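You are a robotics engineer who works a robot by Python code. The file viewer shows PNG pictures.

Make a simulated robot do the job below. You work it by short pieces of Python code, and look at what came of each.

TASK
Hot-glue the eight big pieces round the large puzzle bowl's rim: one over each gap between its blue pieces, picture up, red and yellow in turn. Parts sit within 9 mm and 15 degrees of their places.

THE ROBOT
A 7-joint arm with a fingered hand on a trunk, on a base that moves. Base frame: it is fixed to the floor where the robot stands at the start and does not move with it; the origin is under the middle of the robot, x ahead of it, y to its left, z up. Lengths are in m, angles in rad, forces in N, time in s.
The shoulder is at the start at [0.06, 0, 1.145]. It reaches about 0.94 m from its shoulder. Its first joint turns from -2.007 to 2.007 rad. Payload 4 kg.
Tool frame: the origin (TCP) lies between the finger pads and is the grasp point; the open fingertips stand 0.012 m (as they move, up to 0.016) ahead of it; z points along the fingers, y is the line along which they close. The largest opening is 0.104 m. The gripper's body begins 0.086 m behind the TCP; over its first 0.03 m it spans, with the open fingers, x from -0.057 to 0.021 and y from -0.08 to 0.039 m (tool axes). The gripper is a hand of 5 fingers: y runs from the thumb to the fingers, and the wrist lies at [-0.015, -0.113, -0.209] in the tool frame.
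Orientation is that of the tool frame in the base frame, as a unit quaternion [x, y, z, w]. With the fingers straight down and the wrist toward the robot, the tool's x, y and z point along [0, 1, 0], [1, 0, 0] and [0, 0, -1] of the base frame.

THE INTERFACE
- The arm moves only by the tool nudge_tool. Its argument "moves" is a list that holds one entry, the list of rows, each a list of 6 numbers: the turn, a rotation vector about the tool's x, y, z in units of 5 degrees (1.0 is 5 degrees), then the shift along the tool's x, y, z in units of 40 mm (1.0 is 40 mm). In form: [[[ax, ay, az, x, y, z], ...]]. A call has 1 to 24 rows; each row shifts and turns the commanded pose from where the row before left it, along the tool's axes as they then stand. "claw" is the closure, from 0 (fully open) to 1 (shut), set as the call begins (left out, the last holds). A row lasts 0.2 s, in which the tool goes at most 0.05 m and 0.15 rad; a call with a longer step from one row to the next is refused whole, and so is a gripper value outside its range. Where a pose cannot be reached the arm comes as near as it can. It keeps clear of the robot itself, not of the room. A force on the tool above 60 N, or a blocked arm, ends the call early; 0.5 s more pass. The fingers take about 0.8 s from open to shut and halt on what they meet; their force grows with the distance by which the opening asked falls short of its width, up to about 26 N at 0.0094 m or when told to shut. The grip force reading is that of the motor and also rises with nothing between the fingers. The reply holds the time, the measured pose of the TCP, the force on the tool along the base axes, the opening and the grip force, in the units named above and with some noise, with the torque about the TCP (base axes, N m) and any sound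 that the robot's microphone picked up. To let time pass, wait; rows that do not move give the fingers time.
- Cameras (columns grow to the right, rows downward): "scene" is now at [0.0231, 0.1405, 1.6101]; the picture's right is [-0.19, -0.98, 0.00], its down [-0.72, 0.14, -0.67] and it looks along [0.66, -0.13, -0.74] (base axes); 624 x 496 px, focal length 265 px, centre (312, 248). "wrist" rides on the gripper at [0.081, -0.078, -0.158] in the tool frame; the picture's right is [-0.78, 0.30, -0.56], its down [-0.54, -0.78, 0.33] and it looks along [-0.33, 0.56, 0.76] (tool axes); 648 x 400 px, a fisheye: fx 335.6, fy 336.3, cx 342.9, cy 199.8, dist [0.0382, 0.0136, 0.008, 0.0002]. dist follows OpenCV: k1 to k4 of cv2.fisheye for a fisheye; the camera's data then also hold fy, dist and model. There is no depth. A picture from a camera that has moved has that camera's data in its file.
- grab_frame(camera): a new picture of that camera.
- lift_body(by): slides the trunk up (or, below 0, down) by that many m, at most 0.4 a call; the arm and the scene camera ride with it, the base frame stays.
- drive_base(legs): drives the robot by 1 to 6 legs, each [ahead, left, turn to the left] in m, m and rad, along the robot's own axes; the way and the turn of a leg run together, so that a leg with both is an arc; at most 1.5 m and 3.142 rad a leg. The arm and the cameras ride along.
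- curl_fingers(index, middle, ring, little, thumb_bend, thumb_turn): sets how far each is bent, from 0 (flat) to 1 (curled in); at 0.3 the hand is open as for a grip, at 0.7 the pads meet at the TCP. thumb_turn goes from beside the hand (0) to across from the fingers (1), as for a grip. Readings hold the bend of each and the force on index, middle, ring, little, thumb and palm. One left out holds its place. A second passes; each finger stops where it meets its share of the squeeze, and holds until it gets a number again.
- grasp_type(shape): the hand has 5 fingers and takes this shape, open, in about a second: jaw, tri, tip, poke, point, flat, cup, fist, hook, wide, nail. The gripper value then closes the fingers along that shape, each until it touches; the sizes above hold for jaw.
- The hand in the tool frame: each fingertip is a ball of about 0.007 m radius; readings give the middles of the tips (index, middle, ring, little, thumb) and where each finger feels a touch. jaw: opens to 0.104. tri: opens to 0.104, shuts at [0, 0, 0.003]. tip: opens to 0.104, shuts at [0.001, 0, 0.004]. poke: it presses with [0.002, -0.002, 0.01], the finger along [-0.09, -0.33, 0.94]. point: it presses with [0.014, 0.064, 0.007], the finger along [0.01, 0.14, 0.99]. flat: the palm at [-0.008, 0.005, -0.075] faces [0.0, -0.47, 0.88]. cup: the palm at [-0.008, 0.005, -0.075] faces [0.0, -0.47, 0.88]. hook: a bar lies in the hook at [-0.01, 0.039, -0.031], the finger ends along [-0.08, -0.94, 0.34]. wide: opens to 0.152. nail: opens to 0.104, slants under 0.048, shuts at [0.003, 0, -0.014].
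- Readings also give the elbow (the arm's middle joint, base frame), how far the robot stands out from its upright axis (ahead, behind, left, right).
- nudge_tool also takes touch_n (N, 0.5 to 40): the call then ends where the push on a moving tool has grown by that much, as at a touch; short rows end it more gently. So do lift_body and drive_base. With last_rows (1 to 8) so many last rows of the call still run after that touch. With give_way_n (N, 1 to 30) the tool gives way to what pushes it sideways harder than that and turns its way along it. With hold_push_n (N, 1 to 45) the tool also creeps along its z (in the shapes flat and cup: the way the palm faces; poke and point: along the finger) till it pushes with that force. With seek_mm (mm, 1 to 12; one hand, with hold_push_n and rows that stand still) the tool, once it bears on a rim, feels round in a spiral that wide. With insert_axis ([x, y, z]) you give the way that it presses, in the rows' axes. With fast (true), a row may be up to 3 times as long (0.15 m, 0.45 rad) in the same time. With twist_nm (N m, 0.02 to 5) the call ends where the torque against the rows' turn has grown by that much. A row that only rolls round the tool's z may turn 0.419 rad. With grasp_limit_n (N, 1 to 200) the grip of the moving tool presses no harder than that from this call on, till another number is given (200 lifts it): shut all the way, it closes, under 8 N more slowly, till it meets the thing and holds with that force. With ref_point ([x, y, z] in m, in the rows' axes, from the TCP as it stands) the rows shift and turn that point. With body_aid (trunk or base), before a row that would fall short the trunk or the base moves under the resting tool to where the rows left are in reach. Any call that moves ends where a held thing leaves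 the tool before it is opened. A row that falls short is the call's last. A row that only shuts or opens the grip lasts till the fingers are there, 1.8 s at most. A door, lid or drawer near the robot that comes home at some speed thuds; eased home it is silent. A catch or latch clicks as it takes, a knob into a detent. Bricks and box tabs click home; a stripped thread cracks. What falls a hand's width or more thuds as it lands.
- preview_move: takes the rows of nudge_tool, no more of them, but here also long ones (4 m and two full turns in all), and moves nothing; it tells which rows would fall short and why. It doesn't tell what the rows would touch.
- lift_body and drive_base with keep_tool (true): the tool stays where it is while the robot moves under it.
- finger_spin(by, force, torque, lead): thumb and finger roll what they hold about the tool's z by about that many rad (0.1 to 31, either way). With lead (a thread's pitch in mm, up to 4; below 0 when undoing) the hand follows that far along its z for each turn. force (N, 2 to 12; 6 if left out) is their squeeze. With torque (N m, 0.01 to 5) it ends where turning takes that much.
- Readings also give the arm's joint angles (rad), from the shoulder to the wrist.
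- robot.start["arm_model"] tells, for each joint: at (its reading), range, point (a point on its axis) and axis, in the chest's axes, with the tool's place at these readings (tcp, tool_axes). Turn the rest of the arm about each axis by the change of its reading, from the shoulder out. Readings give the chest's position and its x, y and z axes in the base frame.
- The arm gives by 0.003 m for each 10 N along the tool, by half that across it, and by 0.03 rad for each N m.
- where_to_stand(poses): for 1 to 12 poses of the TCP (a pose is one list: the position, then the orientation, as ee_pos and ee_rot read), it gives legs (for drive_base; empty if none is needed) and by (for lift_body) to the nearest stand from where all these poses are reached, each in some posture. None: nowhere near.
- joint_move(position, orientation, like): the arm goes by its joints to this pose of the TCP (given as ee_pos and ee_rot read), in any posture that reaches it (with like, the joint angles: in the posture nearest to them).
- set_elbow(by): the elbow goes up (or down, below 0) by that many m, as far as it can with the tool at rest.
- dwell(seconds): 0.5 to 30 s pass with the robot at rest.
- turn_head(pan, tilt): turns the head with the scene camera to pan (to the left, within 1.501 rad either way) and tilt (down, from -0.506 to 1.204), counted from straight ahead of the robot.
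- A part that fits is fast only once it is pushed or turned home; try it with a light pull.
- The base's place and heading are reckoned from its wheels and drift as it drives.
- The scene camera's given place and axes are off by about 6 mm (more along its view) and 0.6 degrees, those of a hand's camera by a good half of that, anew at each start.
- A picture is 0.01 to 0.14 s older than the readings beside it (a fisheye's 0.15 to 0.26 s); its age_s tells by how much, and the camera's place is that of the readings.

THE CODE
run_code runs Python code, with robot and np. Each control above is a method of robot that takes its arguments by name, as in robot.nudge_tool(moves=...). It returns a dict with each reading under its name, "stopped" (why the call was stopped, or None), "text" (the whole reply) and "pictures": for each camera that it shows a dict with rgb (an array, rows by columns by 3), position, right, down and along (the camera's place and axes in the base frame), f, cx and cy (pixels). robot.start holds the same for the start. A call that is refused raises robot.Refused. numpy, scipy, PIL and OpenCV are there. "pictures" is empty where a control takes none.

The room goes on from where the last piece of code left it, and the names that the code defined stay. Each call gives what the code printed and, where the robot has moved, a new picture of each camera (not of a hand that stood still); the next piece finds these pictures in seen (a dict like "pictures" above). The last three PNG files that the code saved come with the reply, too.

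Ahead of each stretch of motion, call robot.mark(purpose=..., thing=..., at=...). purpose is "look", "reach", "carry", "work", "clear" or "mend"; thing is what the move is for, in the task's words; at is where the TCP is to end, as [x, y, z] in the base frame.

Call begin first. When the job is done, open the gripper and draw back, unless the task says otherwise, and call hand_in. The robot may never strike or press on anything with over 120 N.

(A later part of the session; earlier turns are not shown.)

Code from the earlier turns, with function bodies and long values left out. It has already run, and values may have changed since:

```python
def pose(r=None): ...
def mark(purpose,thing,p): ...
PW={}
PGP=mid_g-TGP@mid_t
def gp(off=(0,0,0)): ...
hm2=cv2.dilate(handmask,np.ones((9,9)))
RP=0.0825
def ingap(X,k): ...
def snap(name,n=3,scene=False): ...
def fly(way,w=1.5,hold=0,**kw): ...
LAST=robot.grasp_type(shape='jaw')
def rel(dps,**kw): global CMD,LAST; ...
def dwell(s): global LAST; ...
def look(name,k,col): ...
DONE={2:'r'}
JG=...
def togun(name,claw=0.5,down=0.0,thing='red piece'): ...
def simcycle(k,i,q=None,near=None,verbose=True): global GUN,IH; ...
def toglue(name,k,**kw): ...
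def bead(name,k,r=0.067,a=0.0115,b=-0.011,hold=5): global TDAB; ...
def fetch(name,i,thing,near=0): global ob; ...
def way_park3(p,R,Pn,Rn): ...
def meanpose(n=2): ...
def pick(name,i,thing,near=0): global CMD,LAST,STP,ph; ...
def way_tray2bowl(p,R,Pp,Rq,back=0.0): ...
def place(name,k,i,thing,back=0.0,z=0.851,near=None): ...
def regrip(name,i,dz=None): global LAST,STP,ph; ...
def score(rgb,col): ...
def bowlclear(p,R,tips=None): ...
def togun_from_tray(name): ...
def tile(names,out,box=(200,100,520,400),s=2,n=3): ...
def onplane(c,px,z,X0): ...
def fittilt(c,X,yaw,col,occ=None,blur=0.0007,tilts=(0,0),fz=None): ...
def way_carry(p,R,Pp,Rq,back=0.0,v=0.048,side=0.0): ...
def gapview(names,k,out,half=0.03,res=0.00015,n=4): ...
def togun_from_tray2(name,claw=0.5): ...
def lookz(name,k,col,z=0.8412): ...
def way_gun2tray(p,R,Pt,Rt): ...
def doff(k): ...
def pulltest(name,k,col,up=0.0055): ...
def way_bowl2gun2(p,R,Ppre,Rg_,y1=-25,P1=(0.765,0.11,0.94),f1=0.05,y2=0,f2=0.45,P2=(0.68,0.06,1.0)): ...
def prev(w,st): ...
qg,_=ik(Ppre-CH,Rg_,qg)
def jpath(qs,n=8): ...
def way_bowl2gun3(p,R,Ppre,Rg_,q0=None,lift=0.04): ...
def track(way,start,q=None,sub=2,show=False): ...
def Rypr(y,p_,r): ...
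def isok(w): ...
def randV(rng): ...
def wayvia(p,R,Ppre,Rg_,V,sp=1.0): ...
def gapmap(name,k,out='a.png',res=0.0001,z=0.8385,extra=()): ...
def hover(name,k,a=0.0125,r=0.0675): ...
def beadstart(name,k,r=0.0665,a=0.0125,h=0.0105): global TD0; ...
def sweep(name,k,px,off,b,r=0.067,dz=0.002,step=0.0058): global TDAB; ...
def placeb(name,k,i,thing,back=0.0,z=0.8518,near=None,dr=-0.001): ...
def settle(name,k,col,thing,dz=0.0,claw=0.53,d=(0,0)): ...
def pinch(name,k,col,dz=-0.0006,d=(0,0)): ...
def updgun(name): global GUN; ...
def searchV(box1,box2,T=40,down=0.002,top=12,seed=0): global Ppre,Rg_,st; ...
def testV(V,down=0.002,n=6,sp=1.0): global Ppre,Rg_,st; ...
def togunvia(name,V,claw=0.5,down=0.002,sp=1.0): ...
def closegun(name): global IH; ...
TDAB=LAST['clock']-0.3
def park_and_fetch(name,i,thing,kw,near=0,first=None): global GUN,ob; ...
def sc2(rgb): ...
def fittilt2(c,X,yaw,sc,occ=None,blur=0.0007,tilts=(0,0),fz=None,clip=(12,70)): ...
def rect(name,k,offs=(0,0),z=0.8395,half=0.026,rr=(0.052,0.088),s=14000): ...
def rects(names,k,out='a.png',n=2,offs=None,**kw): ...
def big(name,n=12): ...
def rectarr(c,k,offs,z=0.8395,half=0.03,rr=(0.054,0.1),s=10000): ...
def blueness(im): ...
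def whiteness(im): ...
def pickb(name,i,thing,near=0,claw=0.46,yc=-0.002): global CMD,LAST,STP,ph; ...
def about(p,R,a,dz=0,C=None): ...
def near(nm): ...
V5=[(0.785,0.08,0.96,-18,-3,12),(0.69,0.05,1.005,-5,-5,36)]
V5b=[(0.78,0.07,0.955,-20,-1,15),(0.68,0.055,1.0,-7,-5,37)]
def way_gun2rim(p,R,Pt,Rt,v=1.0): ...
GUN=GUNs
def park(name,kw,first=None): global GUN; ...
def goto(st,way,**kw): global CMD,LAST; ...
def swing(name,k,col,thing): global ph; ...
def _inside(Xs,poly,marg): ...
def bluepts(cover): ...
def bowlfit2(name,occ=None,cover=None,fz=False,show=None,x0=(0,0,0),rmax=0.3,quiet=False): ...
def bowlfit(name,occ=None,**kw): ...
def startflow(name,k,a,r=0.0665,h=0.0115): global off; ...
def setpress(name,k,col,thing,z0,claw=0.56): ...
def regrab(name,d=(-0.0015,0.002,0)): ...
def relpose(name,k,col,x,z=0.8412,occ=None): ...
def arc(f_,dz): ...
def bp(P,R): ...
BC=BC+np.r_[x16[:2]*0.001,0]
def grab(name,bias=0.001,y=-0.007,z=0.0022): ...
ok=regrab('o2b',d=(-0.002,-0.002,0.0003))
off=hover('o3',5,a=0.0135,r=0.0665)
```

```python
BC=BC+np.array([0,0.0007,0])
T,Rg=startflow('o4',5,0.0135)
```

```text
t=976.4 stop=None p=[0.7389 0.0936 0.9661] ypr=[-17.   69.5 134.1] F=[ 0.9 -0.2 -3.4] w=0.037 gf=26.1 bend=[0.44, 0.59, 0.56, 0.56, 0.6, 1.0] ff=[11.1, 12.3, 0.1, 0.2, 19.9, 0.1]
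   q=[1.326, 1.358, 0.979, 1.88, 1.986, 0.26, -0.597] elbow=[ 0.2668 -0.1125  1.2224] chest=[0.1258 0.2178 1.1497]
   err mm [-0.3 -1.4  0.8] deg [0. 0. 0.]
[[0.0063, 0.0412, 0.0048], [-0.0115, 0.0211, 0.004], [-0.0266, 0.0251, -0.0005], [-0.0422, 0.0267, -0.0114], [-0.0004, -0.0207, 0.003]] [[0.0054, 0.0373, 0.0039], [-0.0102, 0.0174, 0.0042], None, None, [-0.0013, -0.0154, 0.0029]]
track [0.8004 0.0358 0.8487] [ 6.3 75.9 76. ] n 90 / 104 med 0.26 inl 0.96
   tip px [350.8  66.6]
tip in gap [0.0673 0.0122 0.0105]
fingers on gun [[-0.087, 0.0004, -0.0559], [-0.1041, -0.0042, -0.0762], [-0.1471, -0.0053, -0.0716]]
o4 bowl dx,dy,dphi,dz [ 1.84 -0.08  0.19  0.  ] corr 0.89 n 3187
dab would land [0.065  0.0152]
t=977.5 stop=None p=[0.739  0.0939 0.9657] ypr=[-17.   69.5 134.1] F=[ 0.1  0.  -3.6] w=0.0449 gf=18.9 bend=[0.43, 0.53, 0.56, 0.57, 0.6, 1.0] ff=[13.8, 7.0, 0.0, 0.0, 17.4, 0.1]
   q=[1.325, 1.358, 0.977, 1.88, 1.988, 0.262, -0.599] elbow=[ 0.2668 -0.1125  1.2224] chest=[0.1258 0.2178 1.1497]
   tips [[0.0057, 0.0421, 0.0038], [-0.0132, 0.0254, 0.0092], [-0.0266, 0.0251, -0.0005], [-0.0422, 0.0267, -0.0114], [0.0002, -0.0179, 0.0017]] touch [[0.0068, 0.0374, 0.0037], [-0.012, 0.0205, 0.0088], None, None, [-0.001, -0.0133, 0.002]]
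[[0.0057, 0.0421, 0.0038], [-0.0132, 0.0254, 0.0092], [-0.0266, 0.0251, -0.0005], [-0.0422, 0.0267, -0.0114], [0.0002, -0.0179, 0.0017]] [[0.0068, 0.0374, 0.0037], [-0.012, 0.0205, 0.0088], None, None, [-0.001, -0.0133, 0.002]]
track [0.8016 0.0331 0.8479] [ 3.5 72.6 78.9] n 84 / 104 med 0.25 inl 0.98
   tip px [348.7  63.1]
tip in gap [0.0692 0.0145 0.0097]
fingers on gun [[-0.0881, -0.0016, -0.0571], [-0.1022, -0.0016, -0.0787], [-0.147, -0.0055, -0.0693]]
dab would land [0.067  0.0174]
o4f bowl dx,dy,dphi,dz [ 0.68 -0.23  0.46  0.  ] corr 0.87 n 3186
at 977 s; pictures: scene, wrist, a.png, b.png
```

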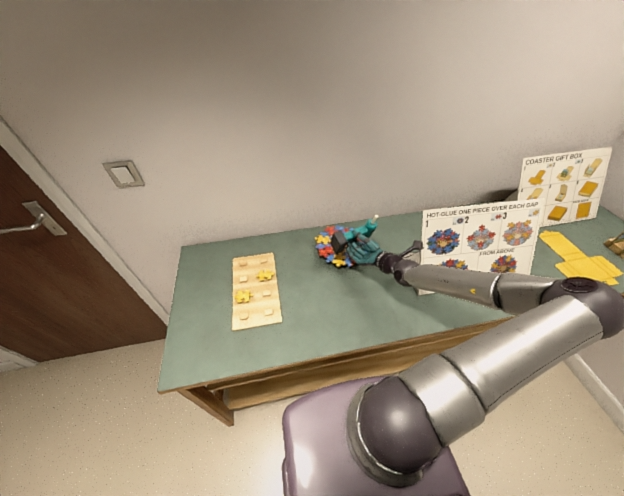

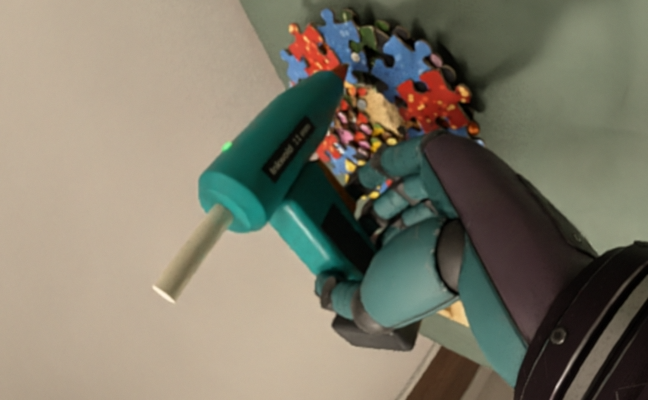

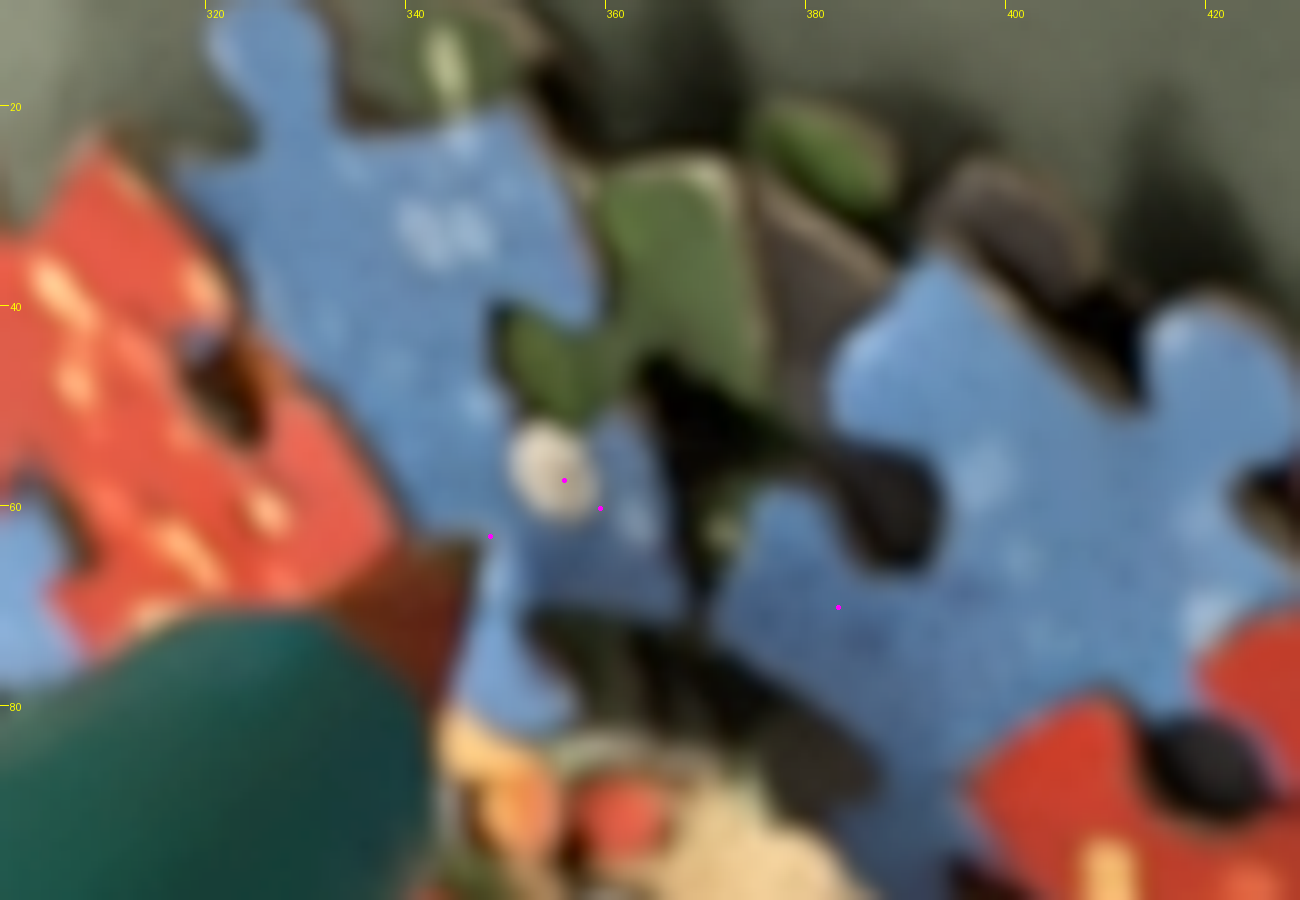

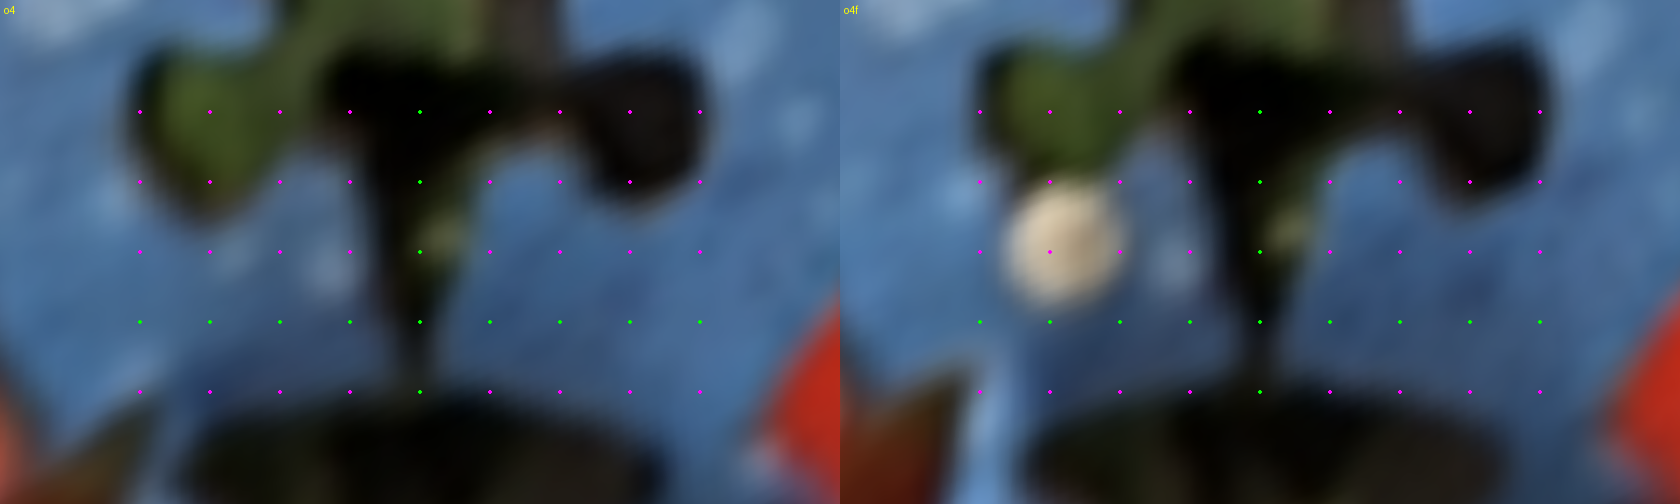

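```python
T,Rg=sweep('o4f',5,(355,56.5),off,-0.016,r=0.0668,dz=0.001,step=0.0043)
ok=park('o5',dict(grasp_limit_n=14))
if ok: print(fetch('o5',3,'yellow piece'))
rects(['o4f','o4fs'],5,out='b.png',half=0.03,offs=[off,off])
```

```text
first dab [0.0712 0.0136]
t=979.2 stop=None p=[0.7144 0.1116 0.966 ] ypr=[-17.   69.5 134.1] F=[-0.6 -0.2 -4.4] w=0.0449 gf=19.1 bend=[0.43, 0.53, 0.56, 0.57, 0.6, 1.0] ff=[13.8, 7.1, 0.0, 0.0, 17.4, 0.0]
   q=[1.319, 1.297, 0.915, 1.977, 2.096, 0.36, -0.681] elbow=[ 0.2656 -0.1072  1.2443] chest=[0.1267 0.2176 1.1497]
[[0.0057, 0.0421, 0.0038], [-0.0132, 0.0254, 0.0092], [-0.0266, 0.0251, -0.0005], [-0.0422, 0.0267, -0.0114], [0.0002, -0.0168, 0.0018]] [[0.0076, 0.0382, 0.0036], [-0.012, 0.02, 0.009], None, None, [-0.0013, -0.0135, 0.0015]]
track [0.7753 0.049  0.8491] [ 2.9 73.1 77.3] n 88 / 104 med 0.23 inl 0.97
   tip px [348.9  62. ]
tip in gap [ 0.0663 -0.0161  0.0109]
fingers on gun [[-0.0889, -0.0013, -0.0576], [-0.103, -0.0009, -0.0791], [-0.1467, -0.0054, -0.0697]]
   rows 11 {'table': (22, 8), 'bowl': (33, 3)} ik 0.0001 dq [0.5 0.2 0.4 0.3 1.8 0.8 0.9] q [ 1.56  1.47  0.63  1.82  0.58  0.95 -1.36]
t=982.6 stop=None p=[0.4969 0.1413 0.8733] ypr=[ 2.4 -6.5 75.7] F=[-0.1 -0.3 -3.1] w=0.0487 gf=13.4 bend=[0.39, 0.51, 0.56, 0.57, 0.6, 1.0] ff=[8.4, 4.9, 0.3, 0.0, 13.4, 0.0]
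   q=[1.555, 1.478, 0.632, 1.813, 0.581, 0.956, -1.358] elbow=[ 0.1886 -0.1294  1.1791] chest=[0.1247 0.2178 1.1466]
   err mm [-0.8 -0.7  0.1] deg [ 0.1  -0.12  0.11]
   rows 11 fast took 3.4
track [0.6291 0.1539 0.9399] [3.4 1.  0.5] n 94 / 104 med 0.27 inl 0.99
   tip px [347.6  63.2]
base corners z [0.803  0.8035 0.8014 0.8019]
t=986.8 stop=None p=[0.7468 0.4174 0.8493] ypr=[ 0.7 -0.1 -0.2] F=[-0.   0.8  0.4] w=0.0956 gf=0.1 bend=[0.3, 0.3, 0.3, 0.3, 0.35, 0.97] ff=[0.1, 0.0, 0.1, 0.0, 0.1, 0.0]
   q=[-0.658, 1.0, -0.375, 1.587, 0.56, 0.009, -0.033] elbow=[0.4182 0.3984 1.3355] chest=[0.1266 0.2206 1.147 ]
   err mm [ 2.4 -2.  -0.7] deg [-0.23 -0.11 -0.04]
   rows 14 fast took 4.2
t=987.7 stop=None p=[0.7467 0.4176 0.8494] ypr=[ 0.7 -0.1 -0.2] F=[-0.1 -0.1  0.3] w=0.095 gf=0.0 bend=[0.31, 0.3, 0.93, 0.93, 0.35, 0.98] ff=[0.0, 0.0, 0.0, 0.0, 0.0, 0.0]
   q=[-0.66, 1.0, -0.375, 1.587, 0.56, 0.009, -0.033] elbow=[0.4182 0.3984 1.3355] chest=[0.1266 0.2206 1.147 ]
{3: ([3.0, -0.4], np.float64(-0.6), np.float64(0.92))} offset [ 2.8999 -0.2672  0.2653] rms 0.31
age 8.799999999999955
True
at 988 s; pictures: scene, wrist, a.png, b.png
```

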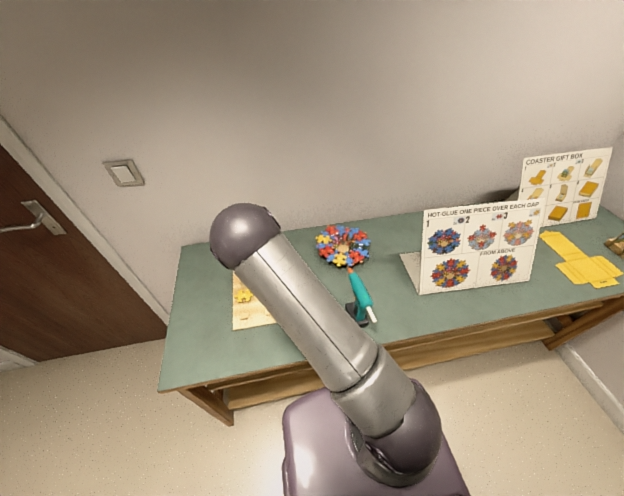

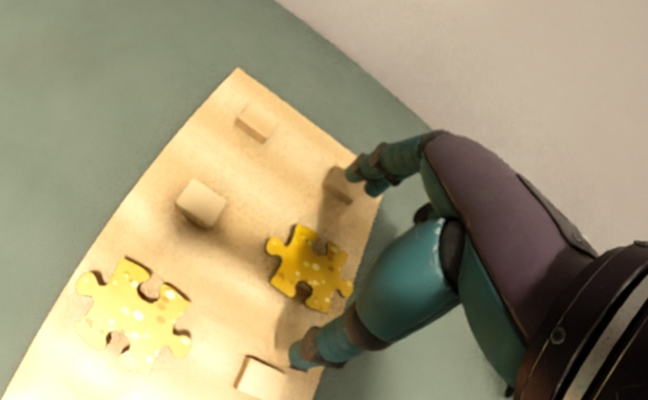

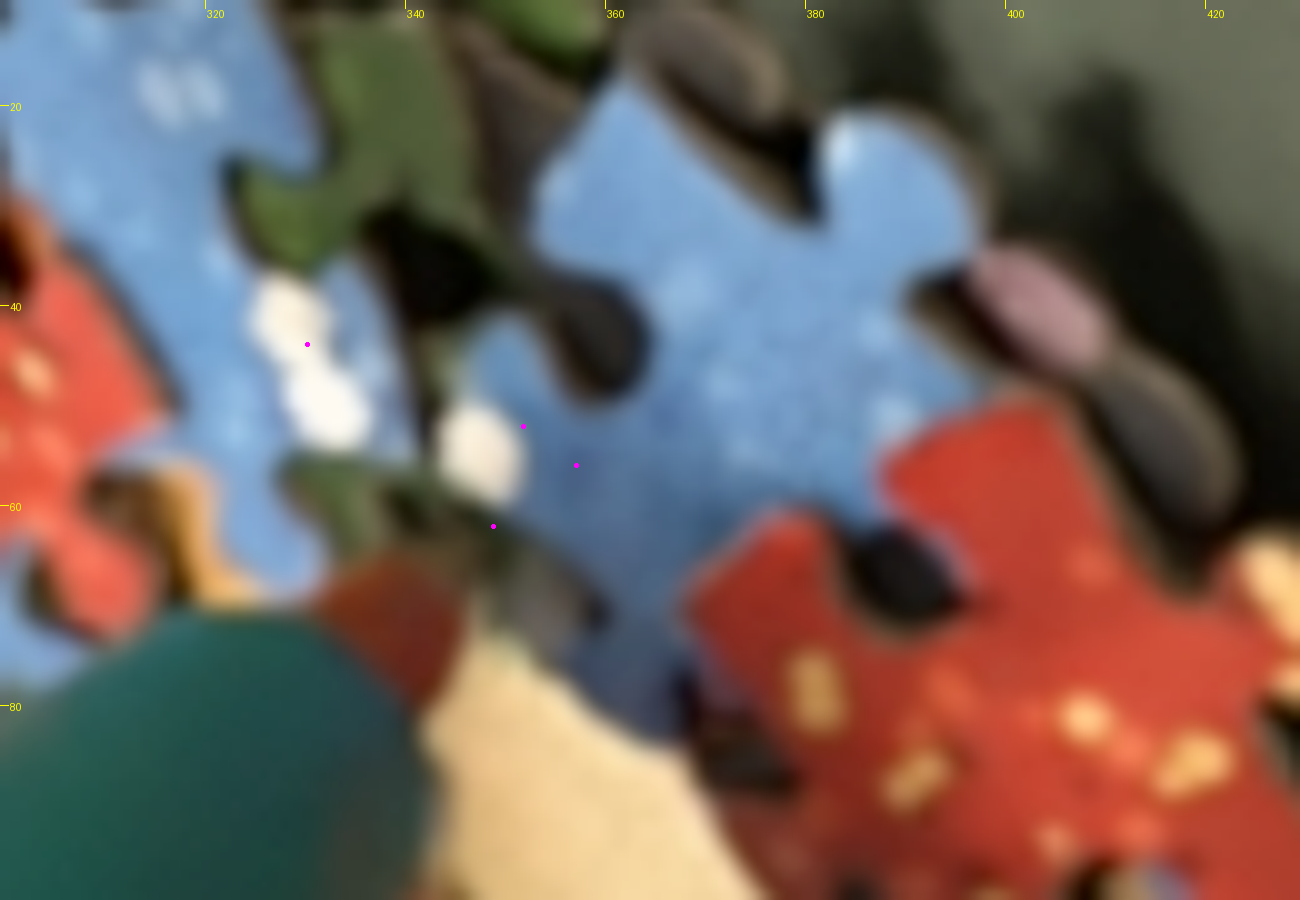

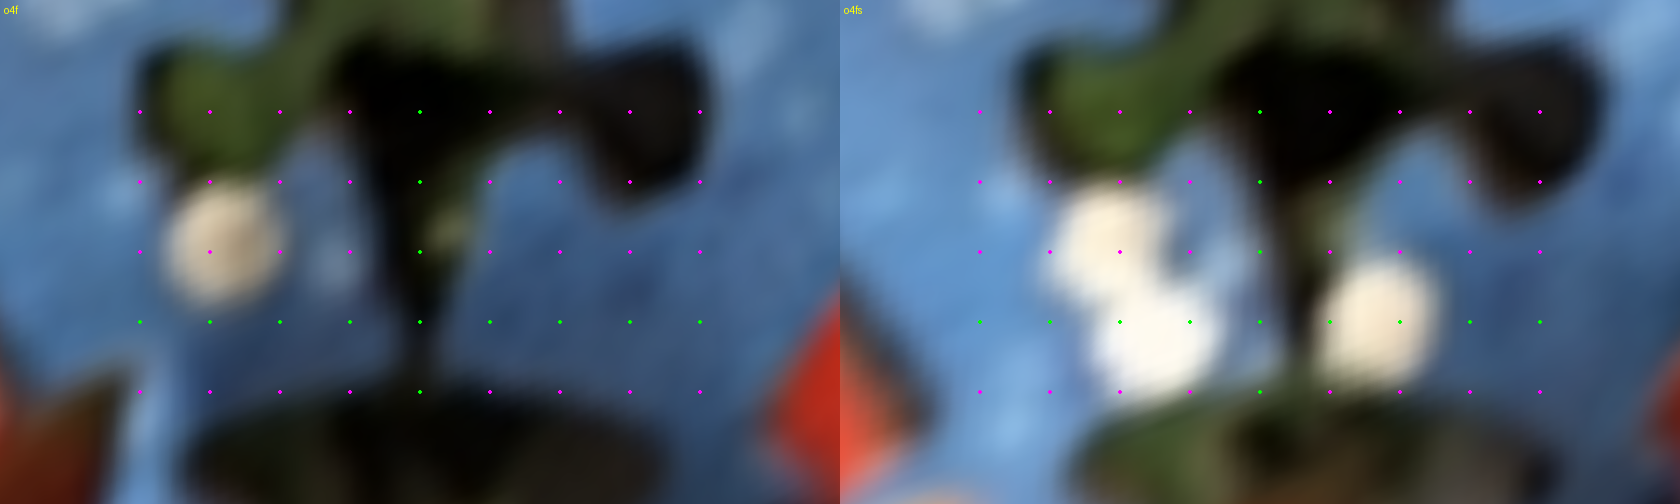

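```python
ok=pickb('o6',3,'yellow piece'); print(ok)
if ok: r=placeb('o7',5,3,'yellow piece',dr=0.0)
```

```text
t=989.1 stop=None p=[0.7452 0.4184 0.8229] ypr=[ 0.3 -0.  -0.2] F=[ 0.4 -0.7 -0.7] w=0.0547 gf=0.1 bend=[0.49, 0.48, 0.95, 0.96, 0.5, 1.0] ff=[0.0, 0.0, 0.0, 0.0, 0.0, 0.0]
   q=[-0.648, 1.059, -0.353, 1.566, 0.567, -0.031, -0.021] elbow=[0.4289 0.4036 1.3183] chest=[0.1266 0.2206 1.147 ]
   err mm [-0.2 -1.2  1.9] deg [-0.16 -0.02  0.18]
   err avg [ 0.9 -0.3  1.3] [[0.0083, 0.0339, 0.0033], [-0.0097, 0.0359, 0.0036], [-0.0252, -0.0077, -0.0555], [-0.037, -0.0083, -0.0624], [-0.0008, -0.0335, 0.0033]] None
t=990.5 stop=None p=[0.7445 0.4204 0.8207] ypr=[ 0.3 -0.  -0.2] F=[-0.1 -0.1  0.7] w=0.0397 gf=7.0 bend=[0.55, 0.55, 0.99, 1.0, 0.55, 1.0] ff=[3.6, 2.7, 0.1, 0.0, 6.9, 0.0]
   q=[-0.646, 1.065, -0.349, 1.566, 0.567, -0.035, -0.019] elbow=[0.4295 0.4013 1.3159] chest=[0.1266 0.2207 1.147 ]
[[0.0081, 0.0271, 0.0044], [-0.0086, 0.0271, 0.0036], [-0.0252, -0.0069, -0.0612], [-0.036, -0.007, -0.0675], [-0.0001, -0.0296, 0.0035]] [[0.0078, 0.0221, 0.0037], [-0.0089, 0.0209, 0.0038], None, None, [-0.0002, -0.0252, 0.0035]]
in hand [ 0.0005 -0.0029  0.0013] 2.7 0.93 0.57
z 0.8202263988927903 age 11.599999999999909
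True
   rows 11 {'table': (39, 10), 'tray': (30, 2), 'bowl': (-6, 10)} ik 0.0001 dq [0.9 0.4 0.3 0.3 0.2 0.1 0.2] q [ 0.23  1.01 -0.12  1.46  0.38  0.04 -0.24]
t=993.8 stop=None p=[0.7846 0.0251 0.8519] ypr=[-22.8   0.4  -0.3] F=[-0.1 -0.1  0.8] w=0.0404 gf=7.2 bend=[0.55, 0.55, 1.0, 1.0, 0.55, 1.0] ff=[3.4, 2.7, 0.0, 0.1, 6.9, 0.0]
   q=[0.244, 1.011, -0.11, 1.454, 0.346, 0.044, -0.216] elbow=[0.4723 0.144  1.3316] chest=[0.1266 0.2184 1.1466]
   err mm [-0.7 -0.8  0.1] rows 11 took 3.3
[[0.0081, 0.0271, 0.0044], [-0.0077, 0.0272, 0.0036], [-0.0245, -0.0033, -0.0668], [-0.0373, -0.0047, -0.0713], [-0.0001, -0.0296, 0.0035]] [[0.0075, 0.0217, 0.0029], [-0.009, 0.0208, 0.0041], None, None, [-0.0005, -0.0247, 0.0028]]
ring offsets []
piece in gap [0.084  0.0017] 1.5 [0.92 0.59] uv err [ 0.0009 -0.0021]
z 0.8517917483347645 age 14.899999999999864
at 994 s; pictures: scene, wrist, a.png
```

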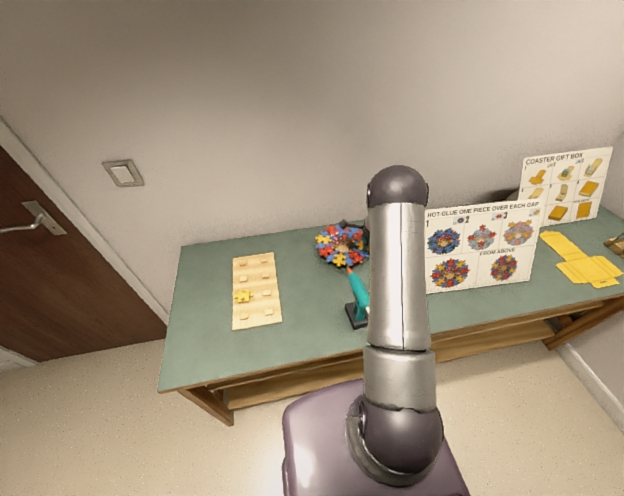

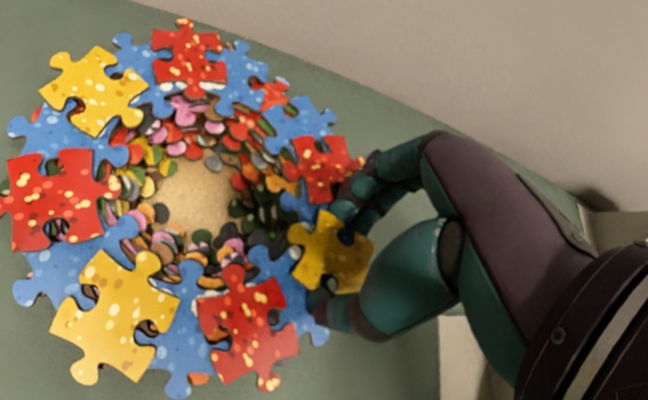

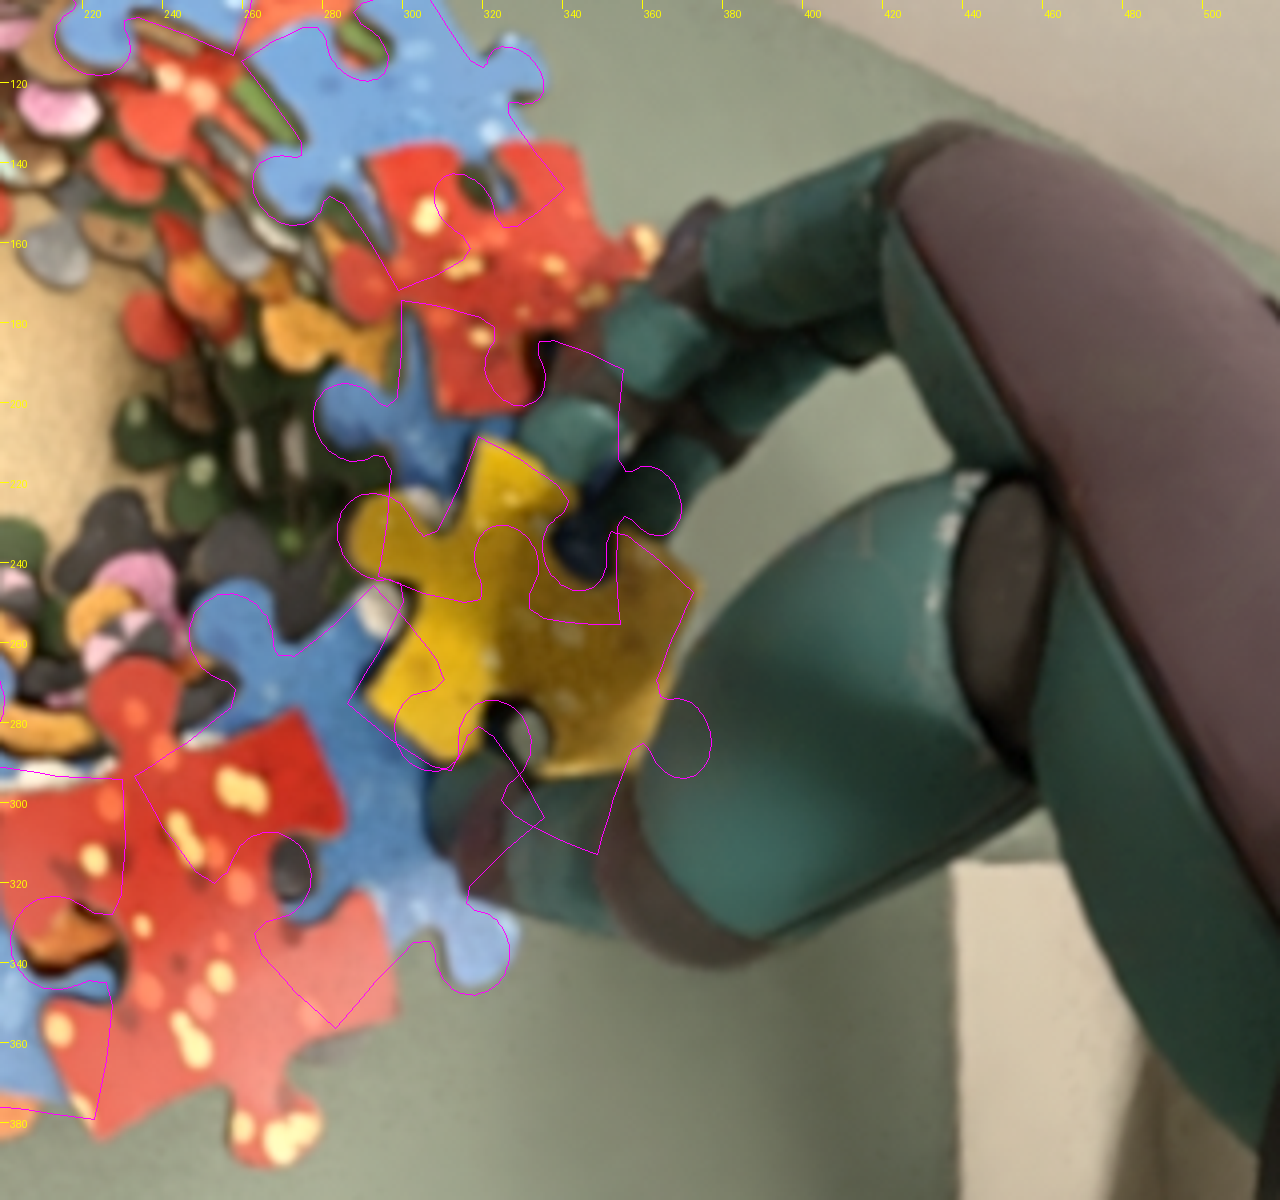

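```python
name='o8';k=5
r=settle(name,k,'y','yellow piece',dz=0.0,claw=0.56,d=(-0.0005,0.0015))
g=ingap(r[0],k) if r else None
if r and abs(g[0]-RP)<0.006 and abs(g[1])<0.005:
    z=PW[name][0][2]
    r=pinch(name+'p',k,'y',dz=float(np.clip(0.8510-z,-0.002,-0.0004)))
    F=LAST['contact_force'][2]
    if F<3.2: rel([[0,0,-min(0.0015,(4.2-F)*0.00055)]]); print('age',LAST['clock']-TDAB)
```

```text
t=995.0 stop=None p=[0.7837 0.0271 0.8505] ypr=[-23.    0.3  -0.4] F=[-0.8  0.8  0.6] w=0.0454 gf=0.0 bend=[0.53, 0.53, 1.0, 1.0, 0.52, 1.0] ff=[0.2, 0.1, 0.1, 0.0, 0.1, 0.0]
   q=[0.241, 1.009, -0.11, 1.461, 0.347, 0.04, -0.215] elbow=[0.4689 0.1443 1.3345] chest=[0.1265 0.2184 1.1466]
age 16.09999999999991 [[0.0087, 0.029, 0.0048], [-0.0073, 0.0297, 0.0041], [-0.0245, -0.0033, -0.0668], [-0.0373, -0.0047, -0.0713], [0.0001, -0.032, 0.0035]]
ring offsets []
piece in gap [ 0.0812 -0.003 ] 0.9 [0.9  0.67] uv err [-0.0022  0.0025]
in tool [ 0.0015 -0.0042  0.0083]
t=996.2 stop=None p=[0.7831 0.0281 0.8508] ypr=[-23.    0.1  -0.2] F=[-0.7 -0.4  3.1] w=0.0305 gf=7.4 bend=[0.59, 0.57, 0.95, 0.97, 0.58, 1.0] ff=[5.6, 0.0, 0.0, 0.0, 3.3, 0.0]
   q=[0.239, 1.007, -0.112, 1.461, 0.349, 0.038, -0.215] elbow=[0.4689 0.1443 1.3345] chest=[0.1264 0.2185 1.1466]
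age 17.299999999999955 [[0.0084, 0.0199, 0.0033], [-0.009, 0.025, 0.0032], [-0.0253, -0.0068, -0.0549], [-0.0361, -0.0082, -0.0608], [-0.0001, -0.0254, 0.0026]] [[0.0103, 0.021, 0.0112], None, None, None, [-0.0047, -0.0259, 0.0113]]
ring offsets []
piece in gap [ 0.0807 -0.003 ] 0.6 [0.9  0.57] uv err [-0.0019  0.0029]
[0.7847 0.0272 0.8513]
t=997.3 stop=None p=[0.7833 0.028  0.8507] ypr=[-23.   -0.1  -0.2] F=[0.7 0.2 4.2] w=0.0304 gf=7.7 bend=[0.59, 0.58, 1.0, 1.0, 0.58, 1.0] ff=[7.4, 3.2, 0.0, 0.0, 6.8, 0.0]
   q=[0.239, 1.007, -0.112, 1.461, 0.349, 0.033, -0.213] elbow=[0.4709 0.1498 1.3335] chest=[0.1263 0.2184 1.1466]
age 18.399999999999864
at 997 s; pictures: scene, wrist, a.png
```

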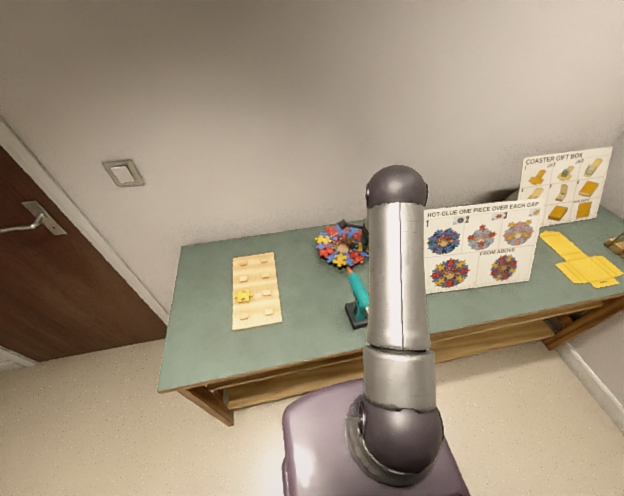

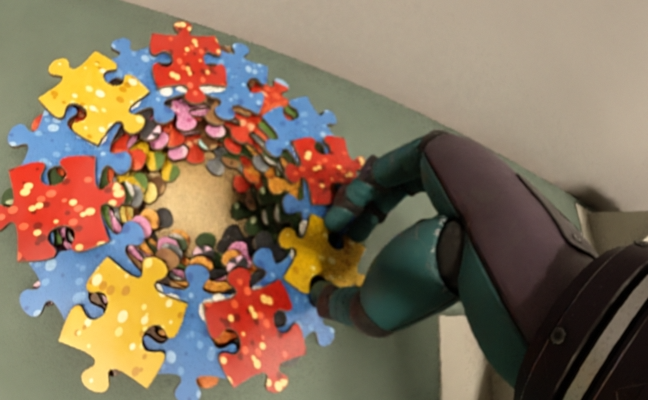

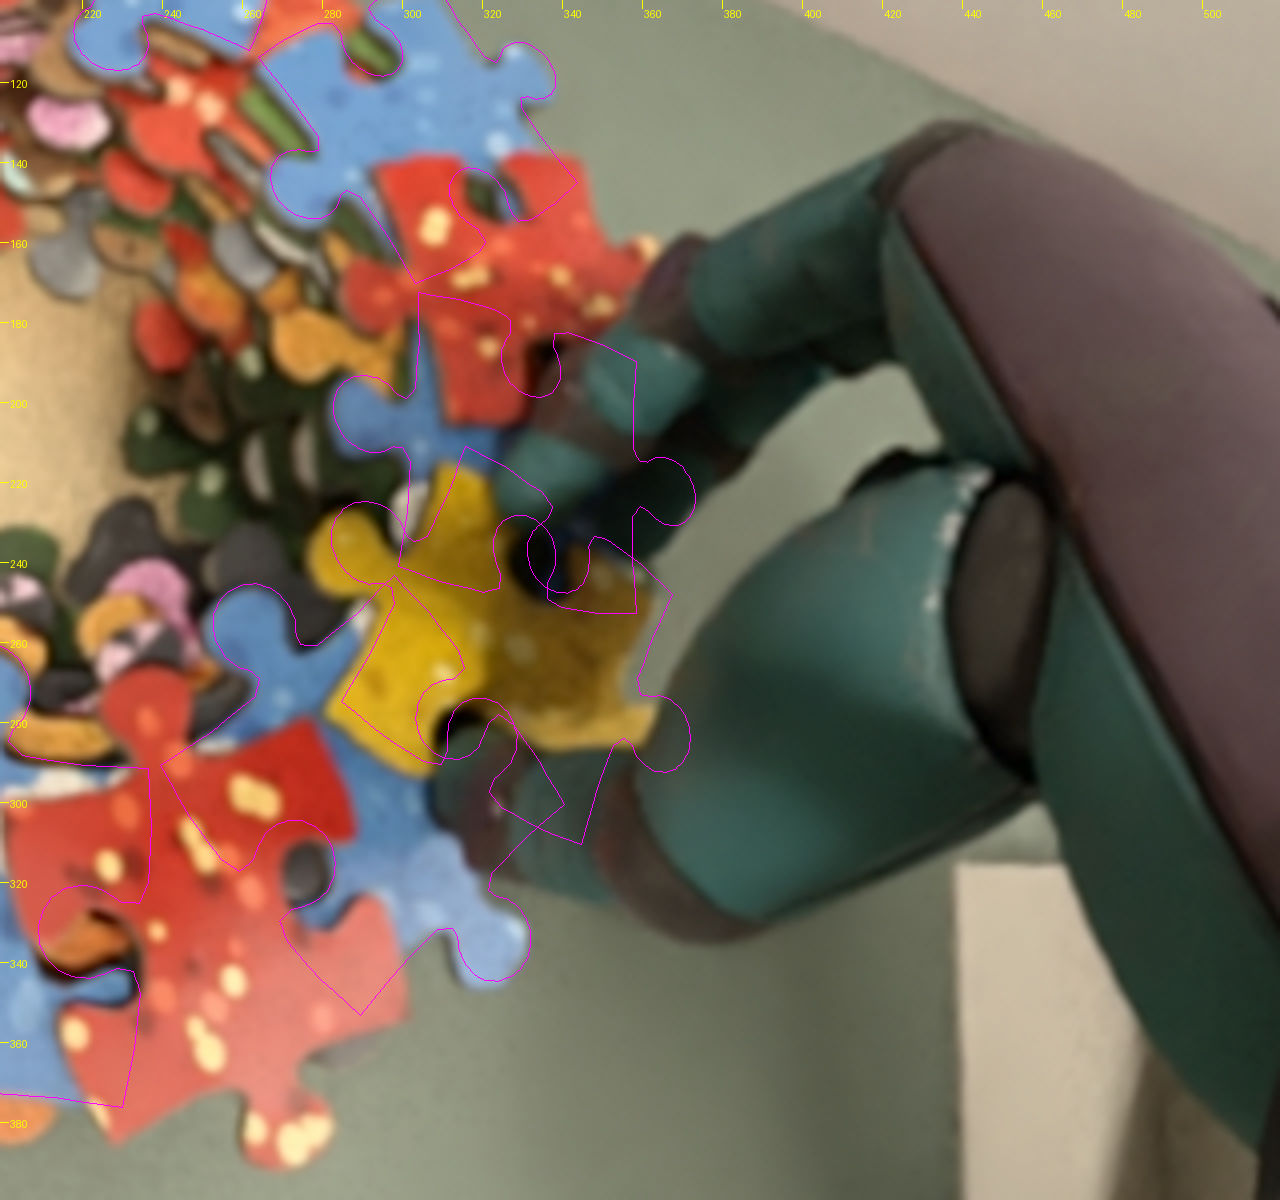

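```python
dwell(25); snap('o9',4); x=bowlfit2('o9',None); print(relpose('o9',5,'y',x))
```

```text
t=1022.3 stop=None p=[0.7828 0.0285 0.8505] ypr=[-23.   -0.1  -0.2] F=[-0.   0.5  3.6] w=0.0297 gf=7.4 bend=[0.6, 0.58, 1.0, 1.0, 0.59, 1.0] ff=[8.3, 2.4, 0.0, 0.0, 10.1, 0.0]
   q=[0.241, 1.007, -0.108, 1.463, 0.347, 0.033, -0.215] elbow=[0.4711 0.1468 1.3365] chest=[0.1261 0.2185 1.1466]
o9 bowl dx,dy,dphi,dz [-5.22  0.49  2.83  0.  ] corr 0.85 n 8201
o9 gap 5 dr,lat mm -1.4 -1.5 dyaw 1.1 [0.92 0.51]
(array([ 0.0811, -0.0015,  0.0029]), (array([0.7805, 0.0281, 0.8412]), np.float64(248.3524825679891), np.float64(0.9216587426972747), np.float64(0.5147271849348141)))
at 1022 s; pictures: scene, wrist
```

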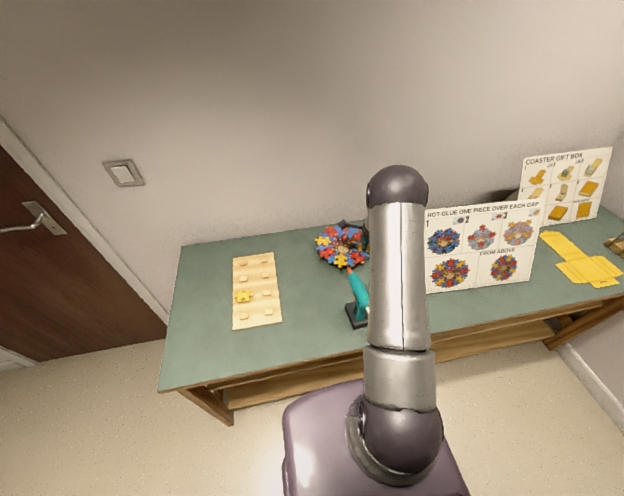

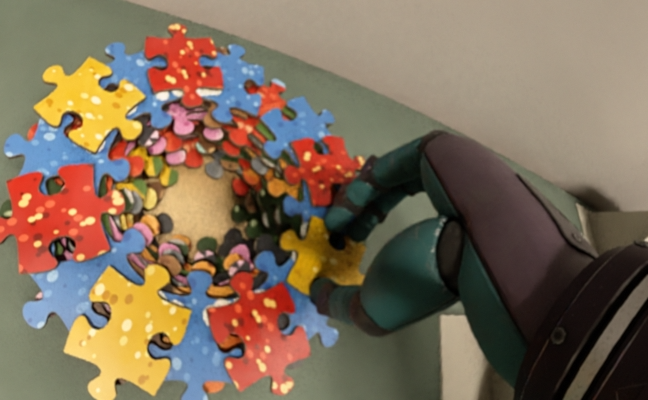

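```python
r=pulltest('o10',5,'y',up=0.006); x=bowlfit2('o10',None,x0=x) if False else bowlfit2('o10',None); print(relpose('o10',5,'y',x))
```

```text
t=1023.8 stop=None p=[0.7847 0.0283 0.855 ] ypr=[-22.9   0.2  -0.3] F=[ 0.1  1.9 -2.8] w=0.0294 gf=7.5 bend=[0.6, 0.58, 1.0, 1.0, 0.59, 1.0] ff=[3.7, 2.9, 0.0, 0.0, 9.6, 0.0]
   q=[0.236, 0.998, -0.115, 1.464, 0.347, 0.044, -0.213] elbow=[0.4728 0.1494 1.3373] chest=[0.1268 0.2185 1.1466]
[[0.0087, 0.0202, 0.0038], [-0.0087, 0.0225, 0.0039], [-0.0244, -0.0046, -0.0647], [-0.0373, -0.0056, -0.0715], [-0.0003, -0.0227, 0.0036]] [[0.0104, 0.0208, 0.0123], [-0.0086, 0.0204, 0.0107], None, None, [-0.0009, -0.0248, 0.0116]]
ring offsets []
piece in gap [ 0.0833 -0.0005] 3.4 [0.91 0.57] uv err [-0.0008 -0.0005]
[0.7843 0.0285 0.8565]
o10 bowl dx,dy,dphi,dz [-3.85  0.87  3.11  0.  ] corr 0.8 n 8326
o10 gap 5 dr,lat mm -0.0 -1.2 dyaw 0.2 [0.91 0.55]
(array([ 0.0825, -0.0012,  0.0029]), (array([0.7819, 0.027 , 0.8412]), np.float64(247.69237683581844), np.float64(0.9136706953635925), np.float64(0.5536777724126831)))
at 1024 s; pictures: scene, wrist, a.png
```

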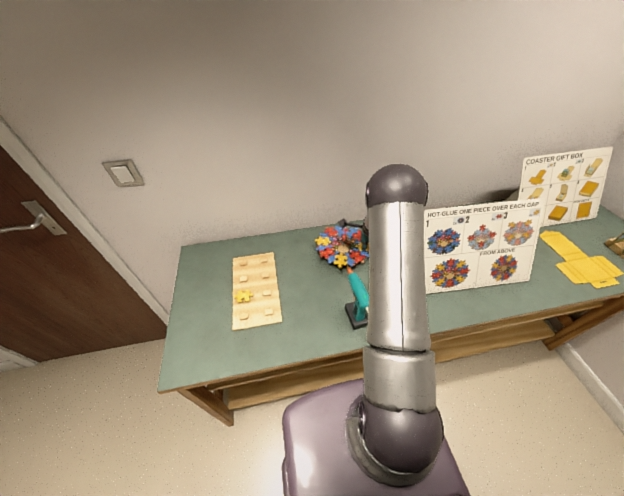

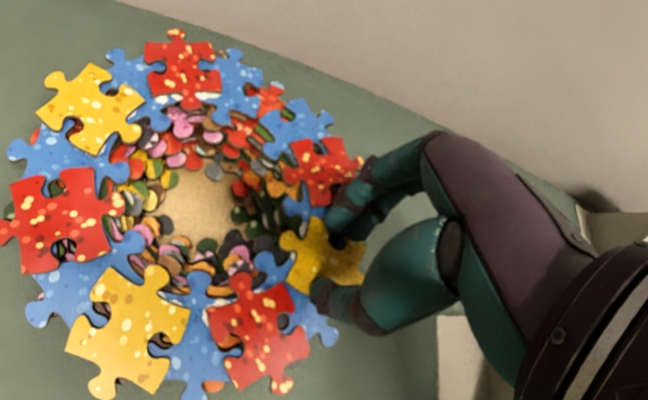

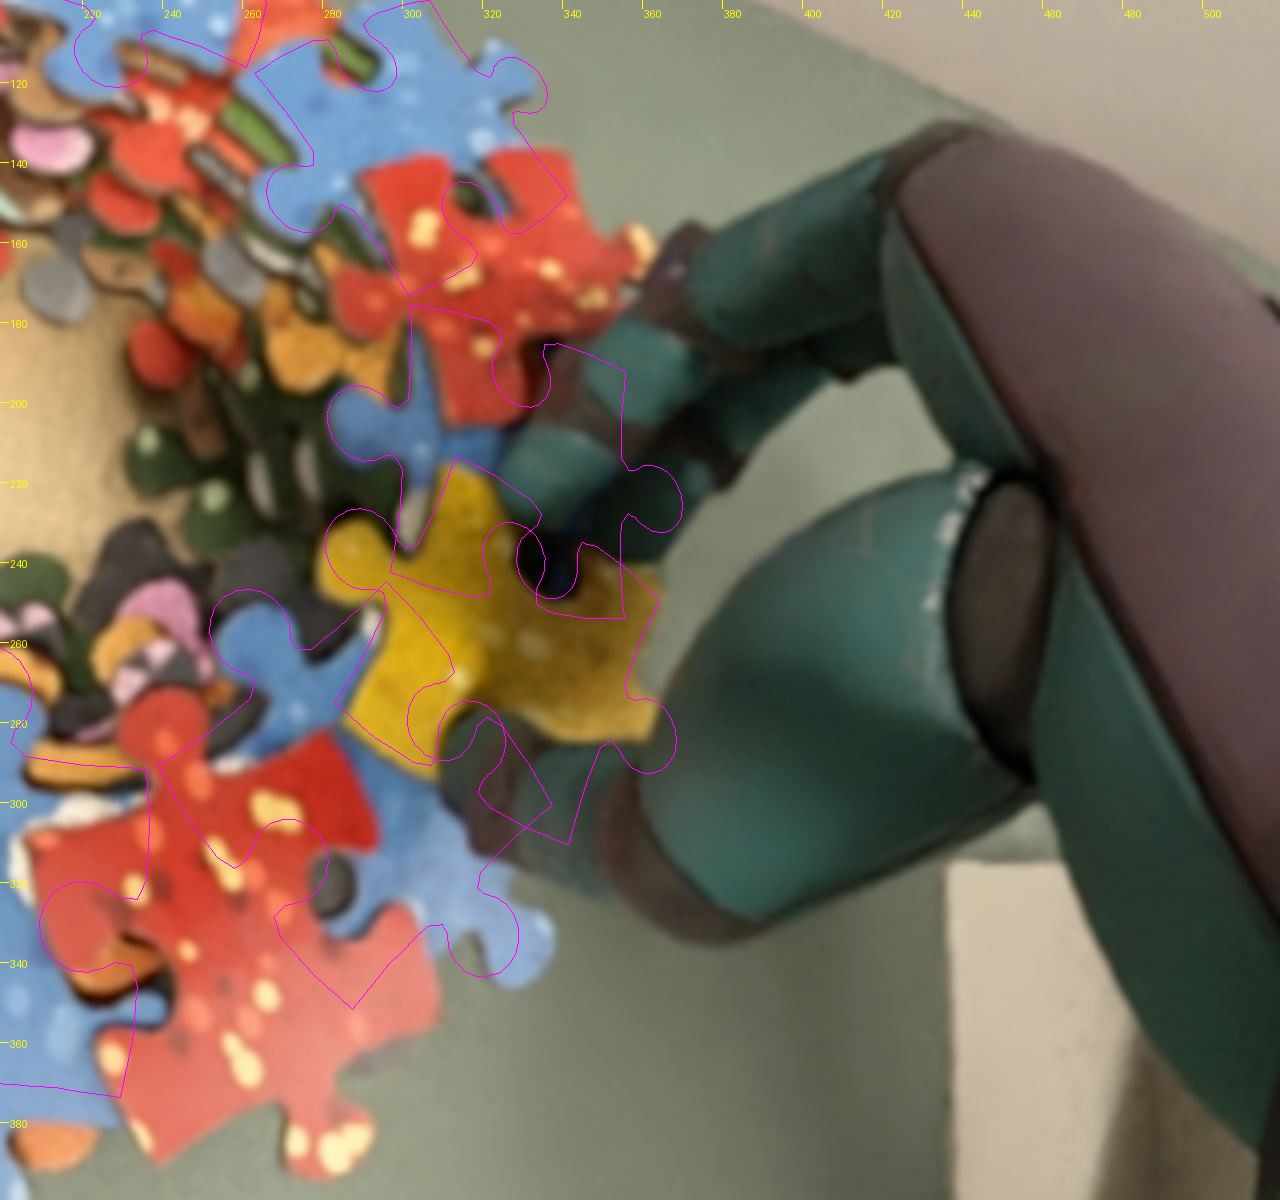

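```python
DONE[5]='y'
snap('o11',3,scene=True); print(GUN); G_old=GUN; updgun('o11'); print(GUN)
print(V5,V5b,qg,JG)
```

```text
{'tip': array([0.6291, 0.1539, 0.9395]), 'R': array([[ 0.9982, -0.0597,  0.    ],
       [ 0.0597,  0.9982,  0.    ],
       [ 0.    ,  0.    ,  1.    ]])}
scene gun tip [0.633  0.1466 0.9395] h 4.0 handle [0.5088 0.138 ] score 181.8
{'tip': array([0.636 , 0.1476, 0.9395]), 'R': array([[ 0.9986, -0.0536,  0.    ],
       [ 0.0536,  0.9986,  0.    ],
       [ 0.    ,  0.    ,  1.    ]])}
[(0.785, 0.08, 0.96, -18, -3, 12), (0.69, 0.05, 1.005, -5, -5, 36)] [(0.78, 0.07, 0.955, -20, -1, 15), (0.68, 0.055, 1.0, -7, -5, 37)] [ 1.5085  1.4641  0.6673  1.567   0.4993  1.1994 -1.2426] [[ 0.0054  0.0383  0.0035]
 [-0.0102  0.0153  0.0044]
 [-0.0276  0.0199 -0.0003]
 [-0.0429  0.0319 -0.0116]
 [ 0.0011 -0.0267  0.0022]]
at 1024 s; pictures: none, as the robot has not moved
```

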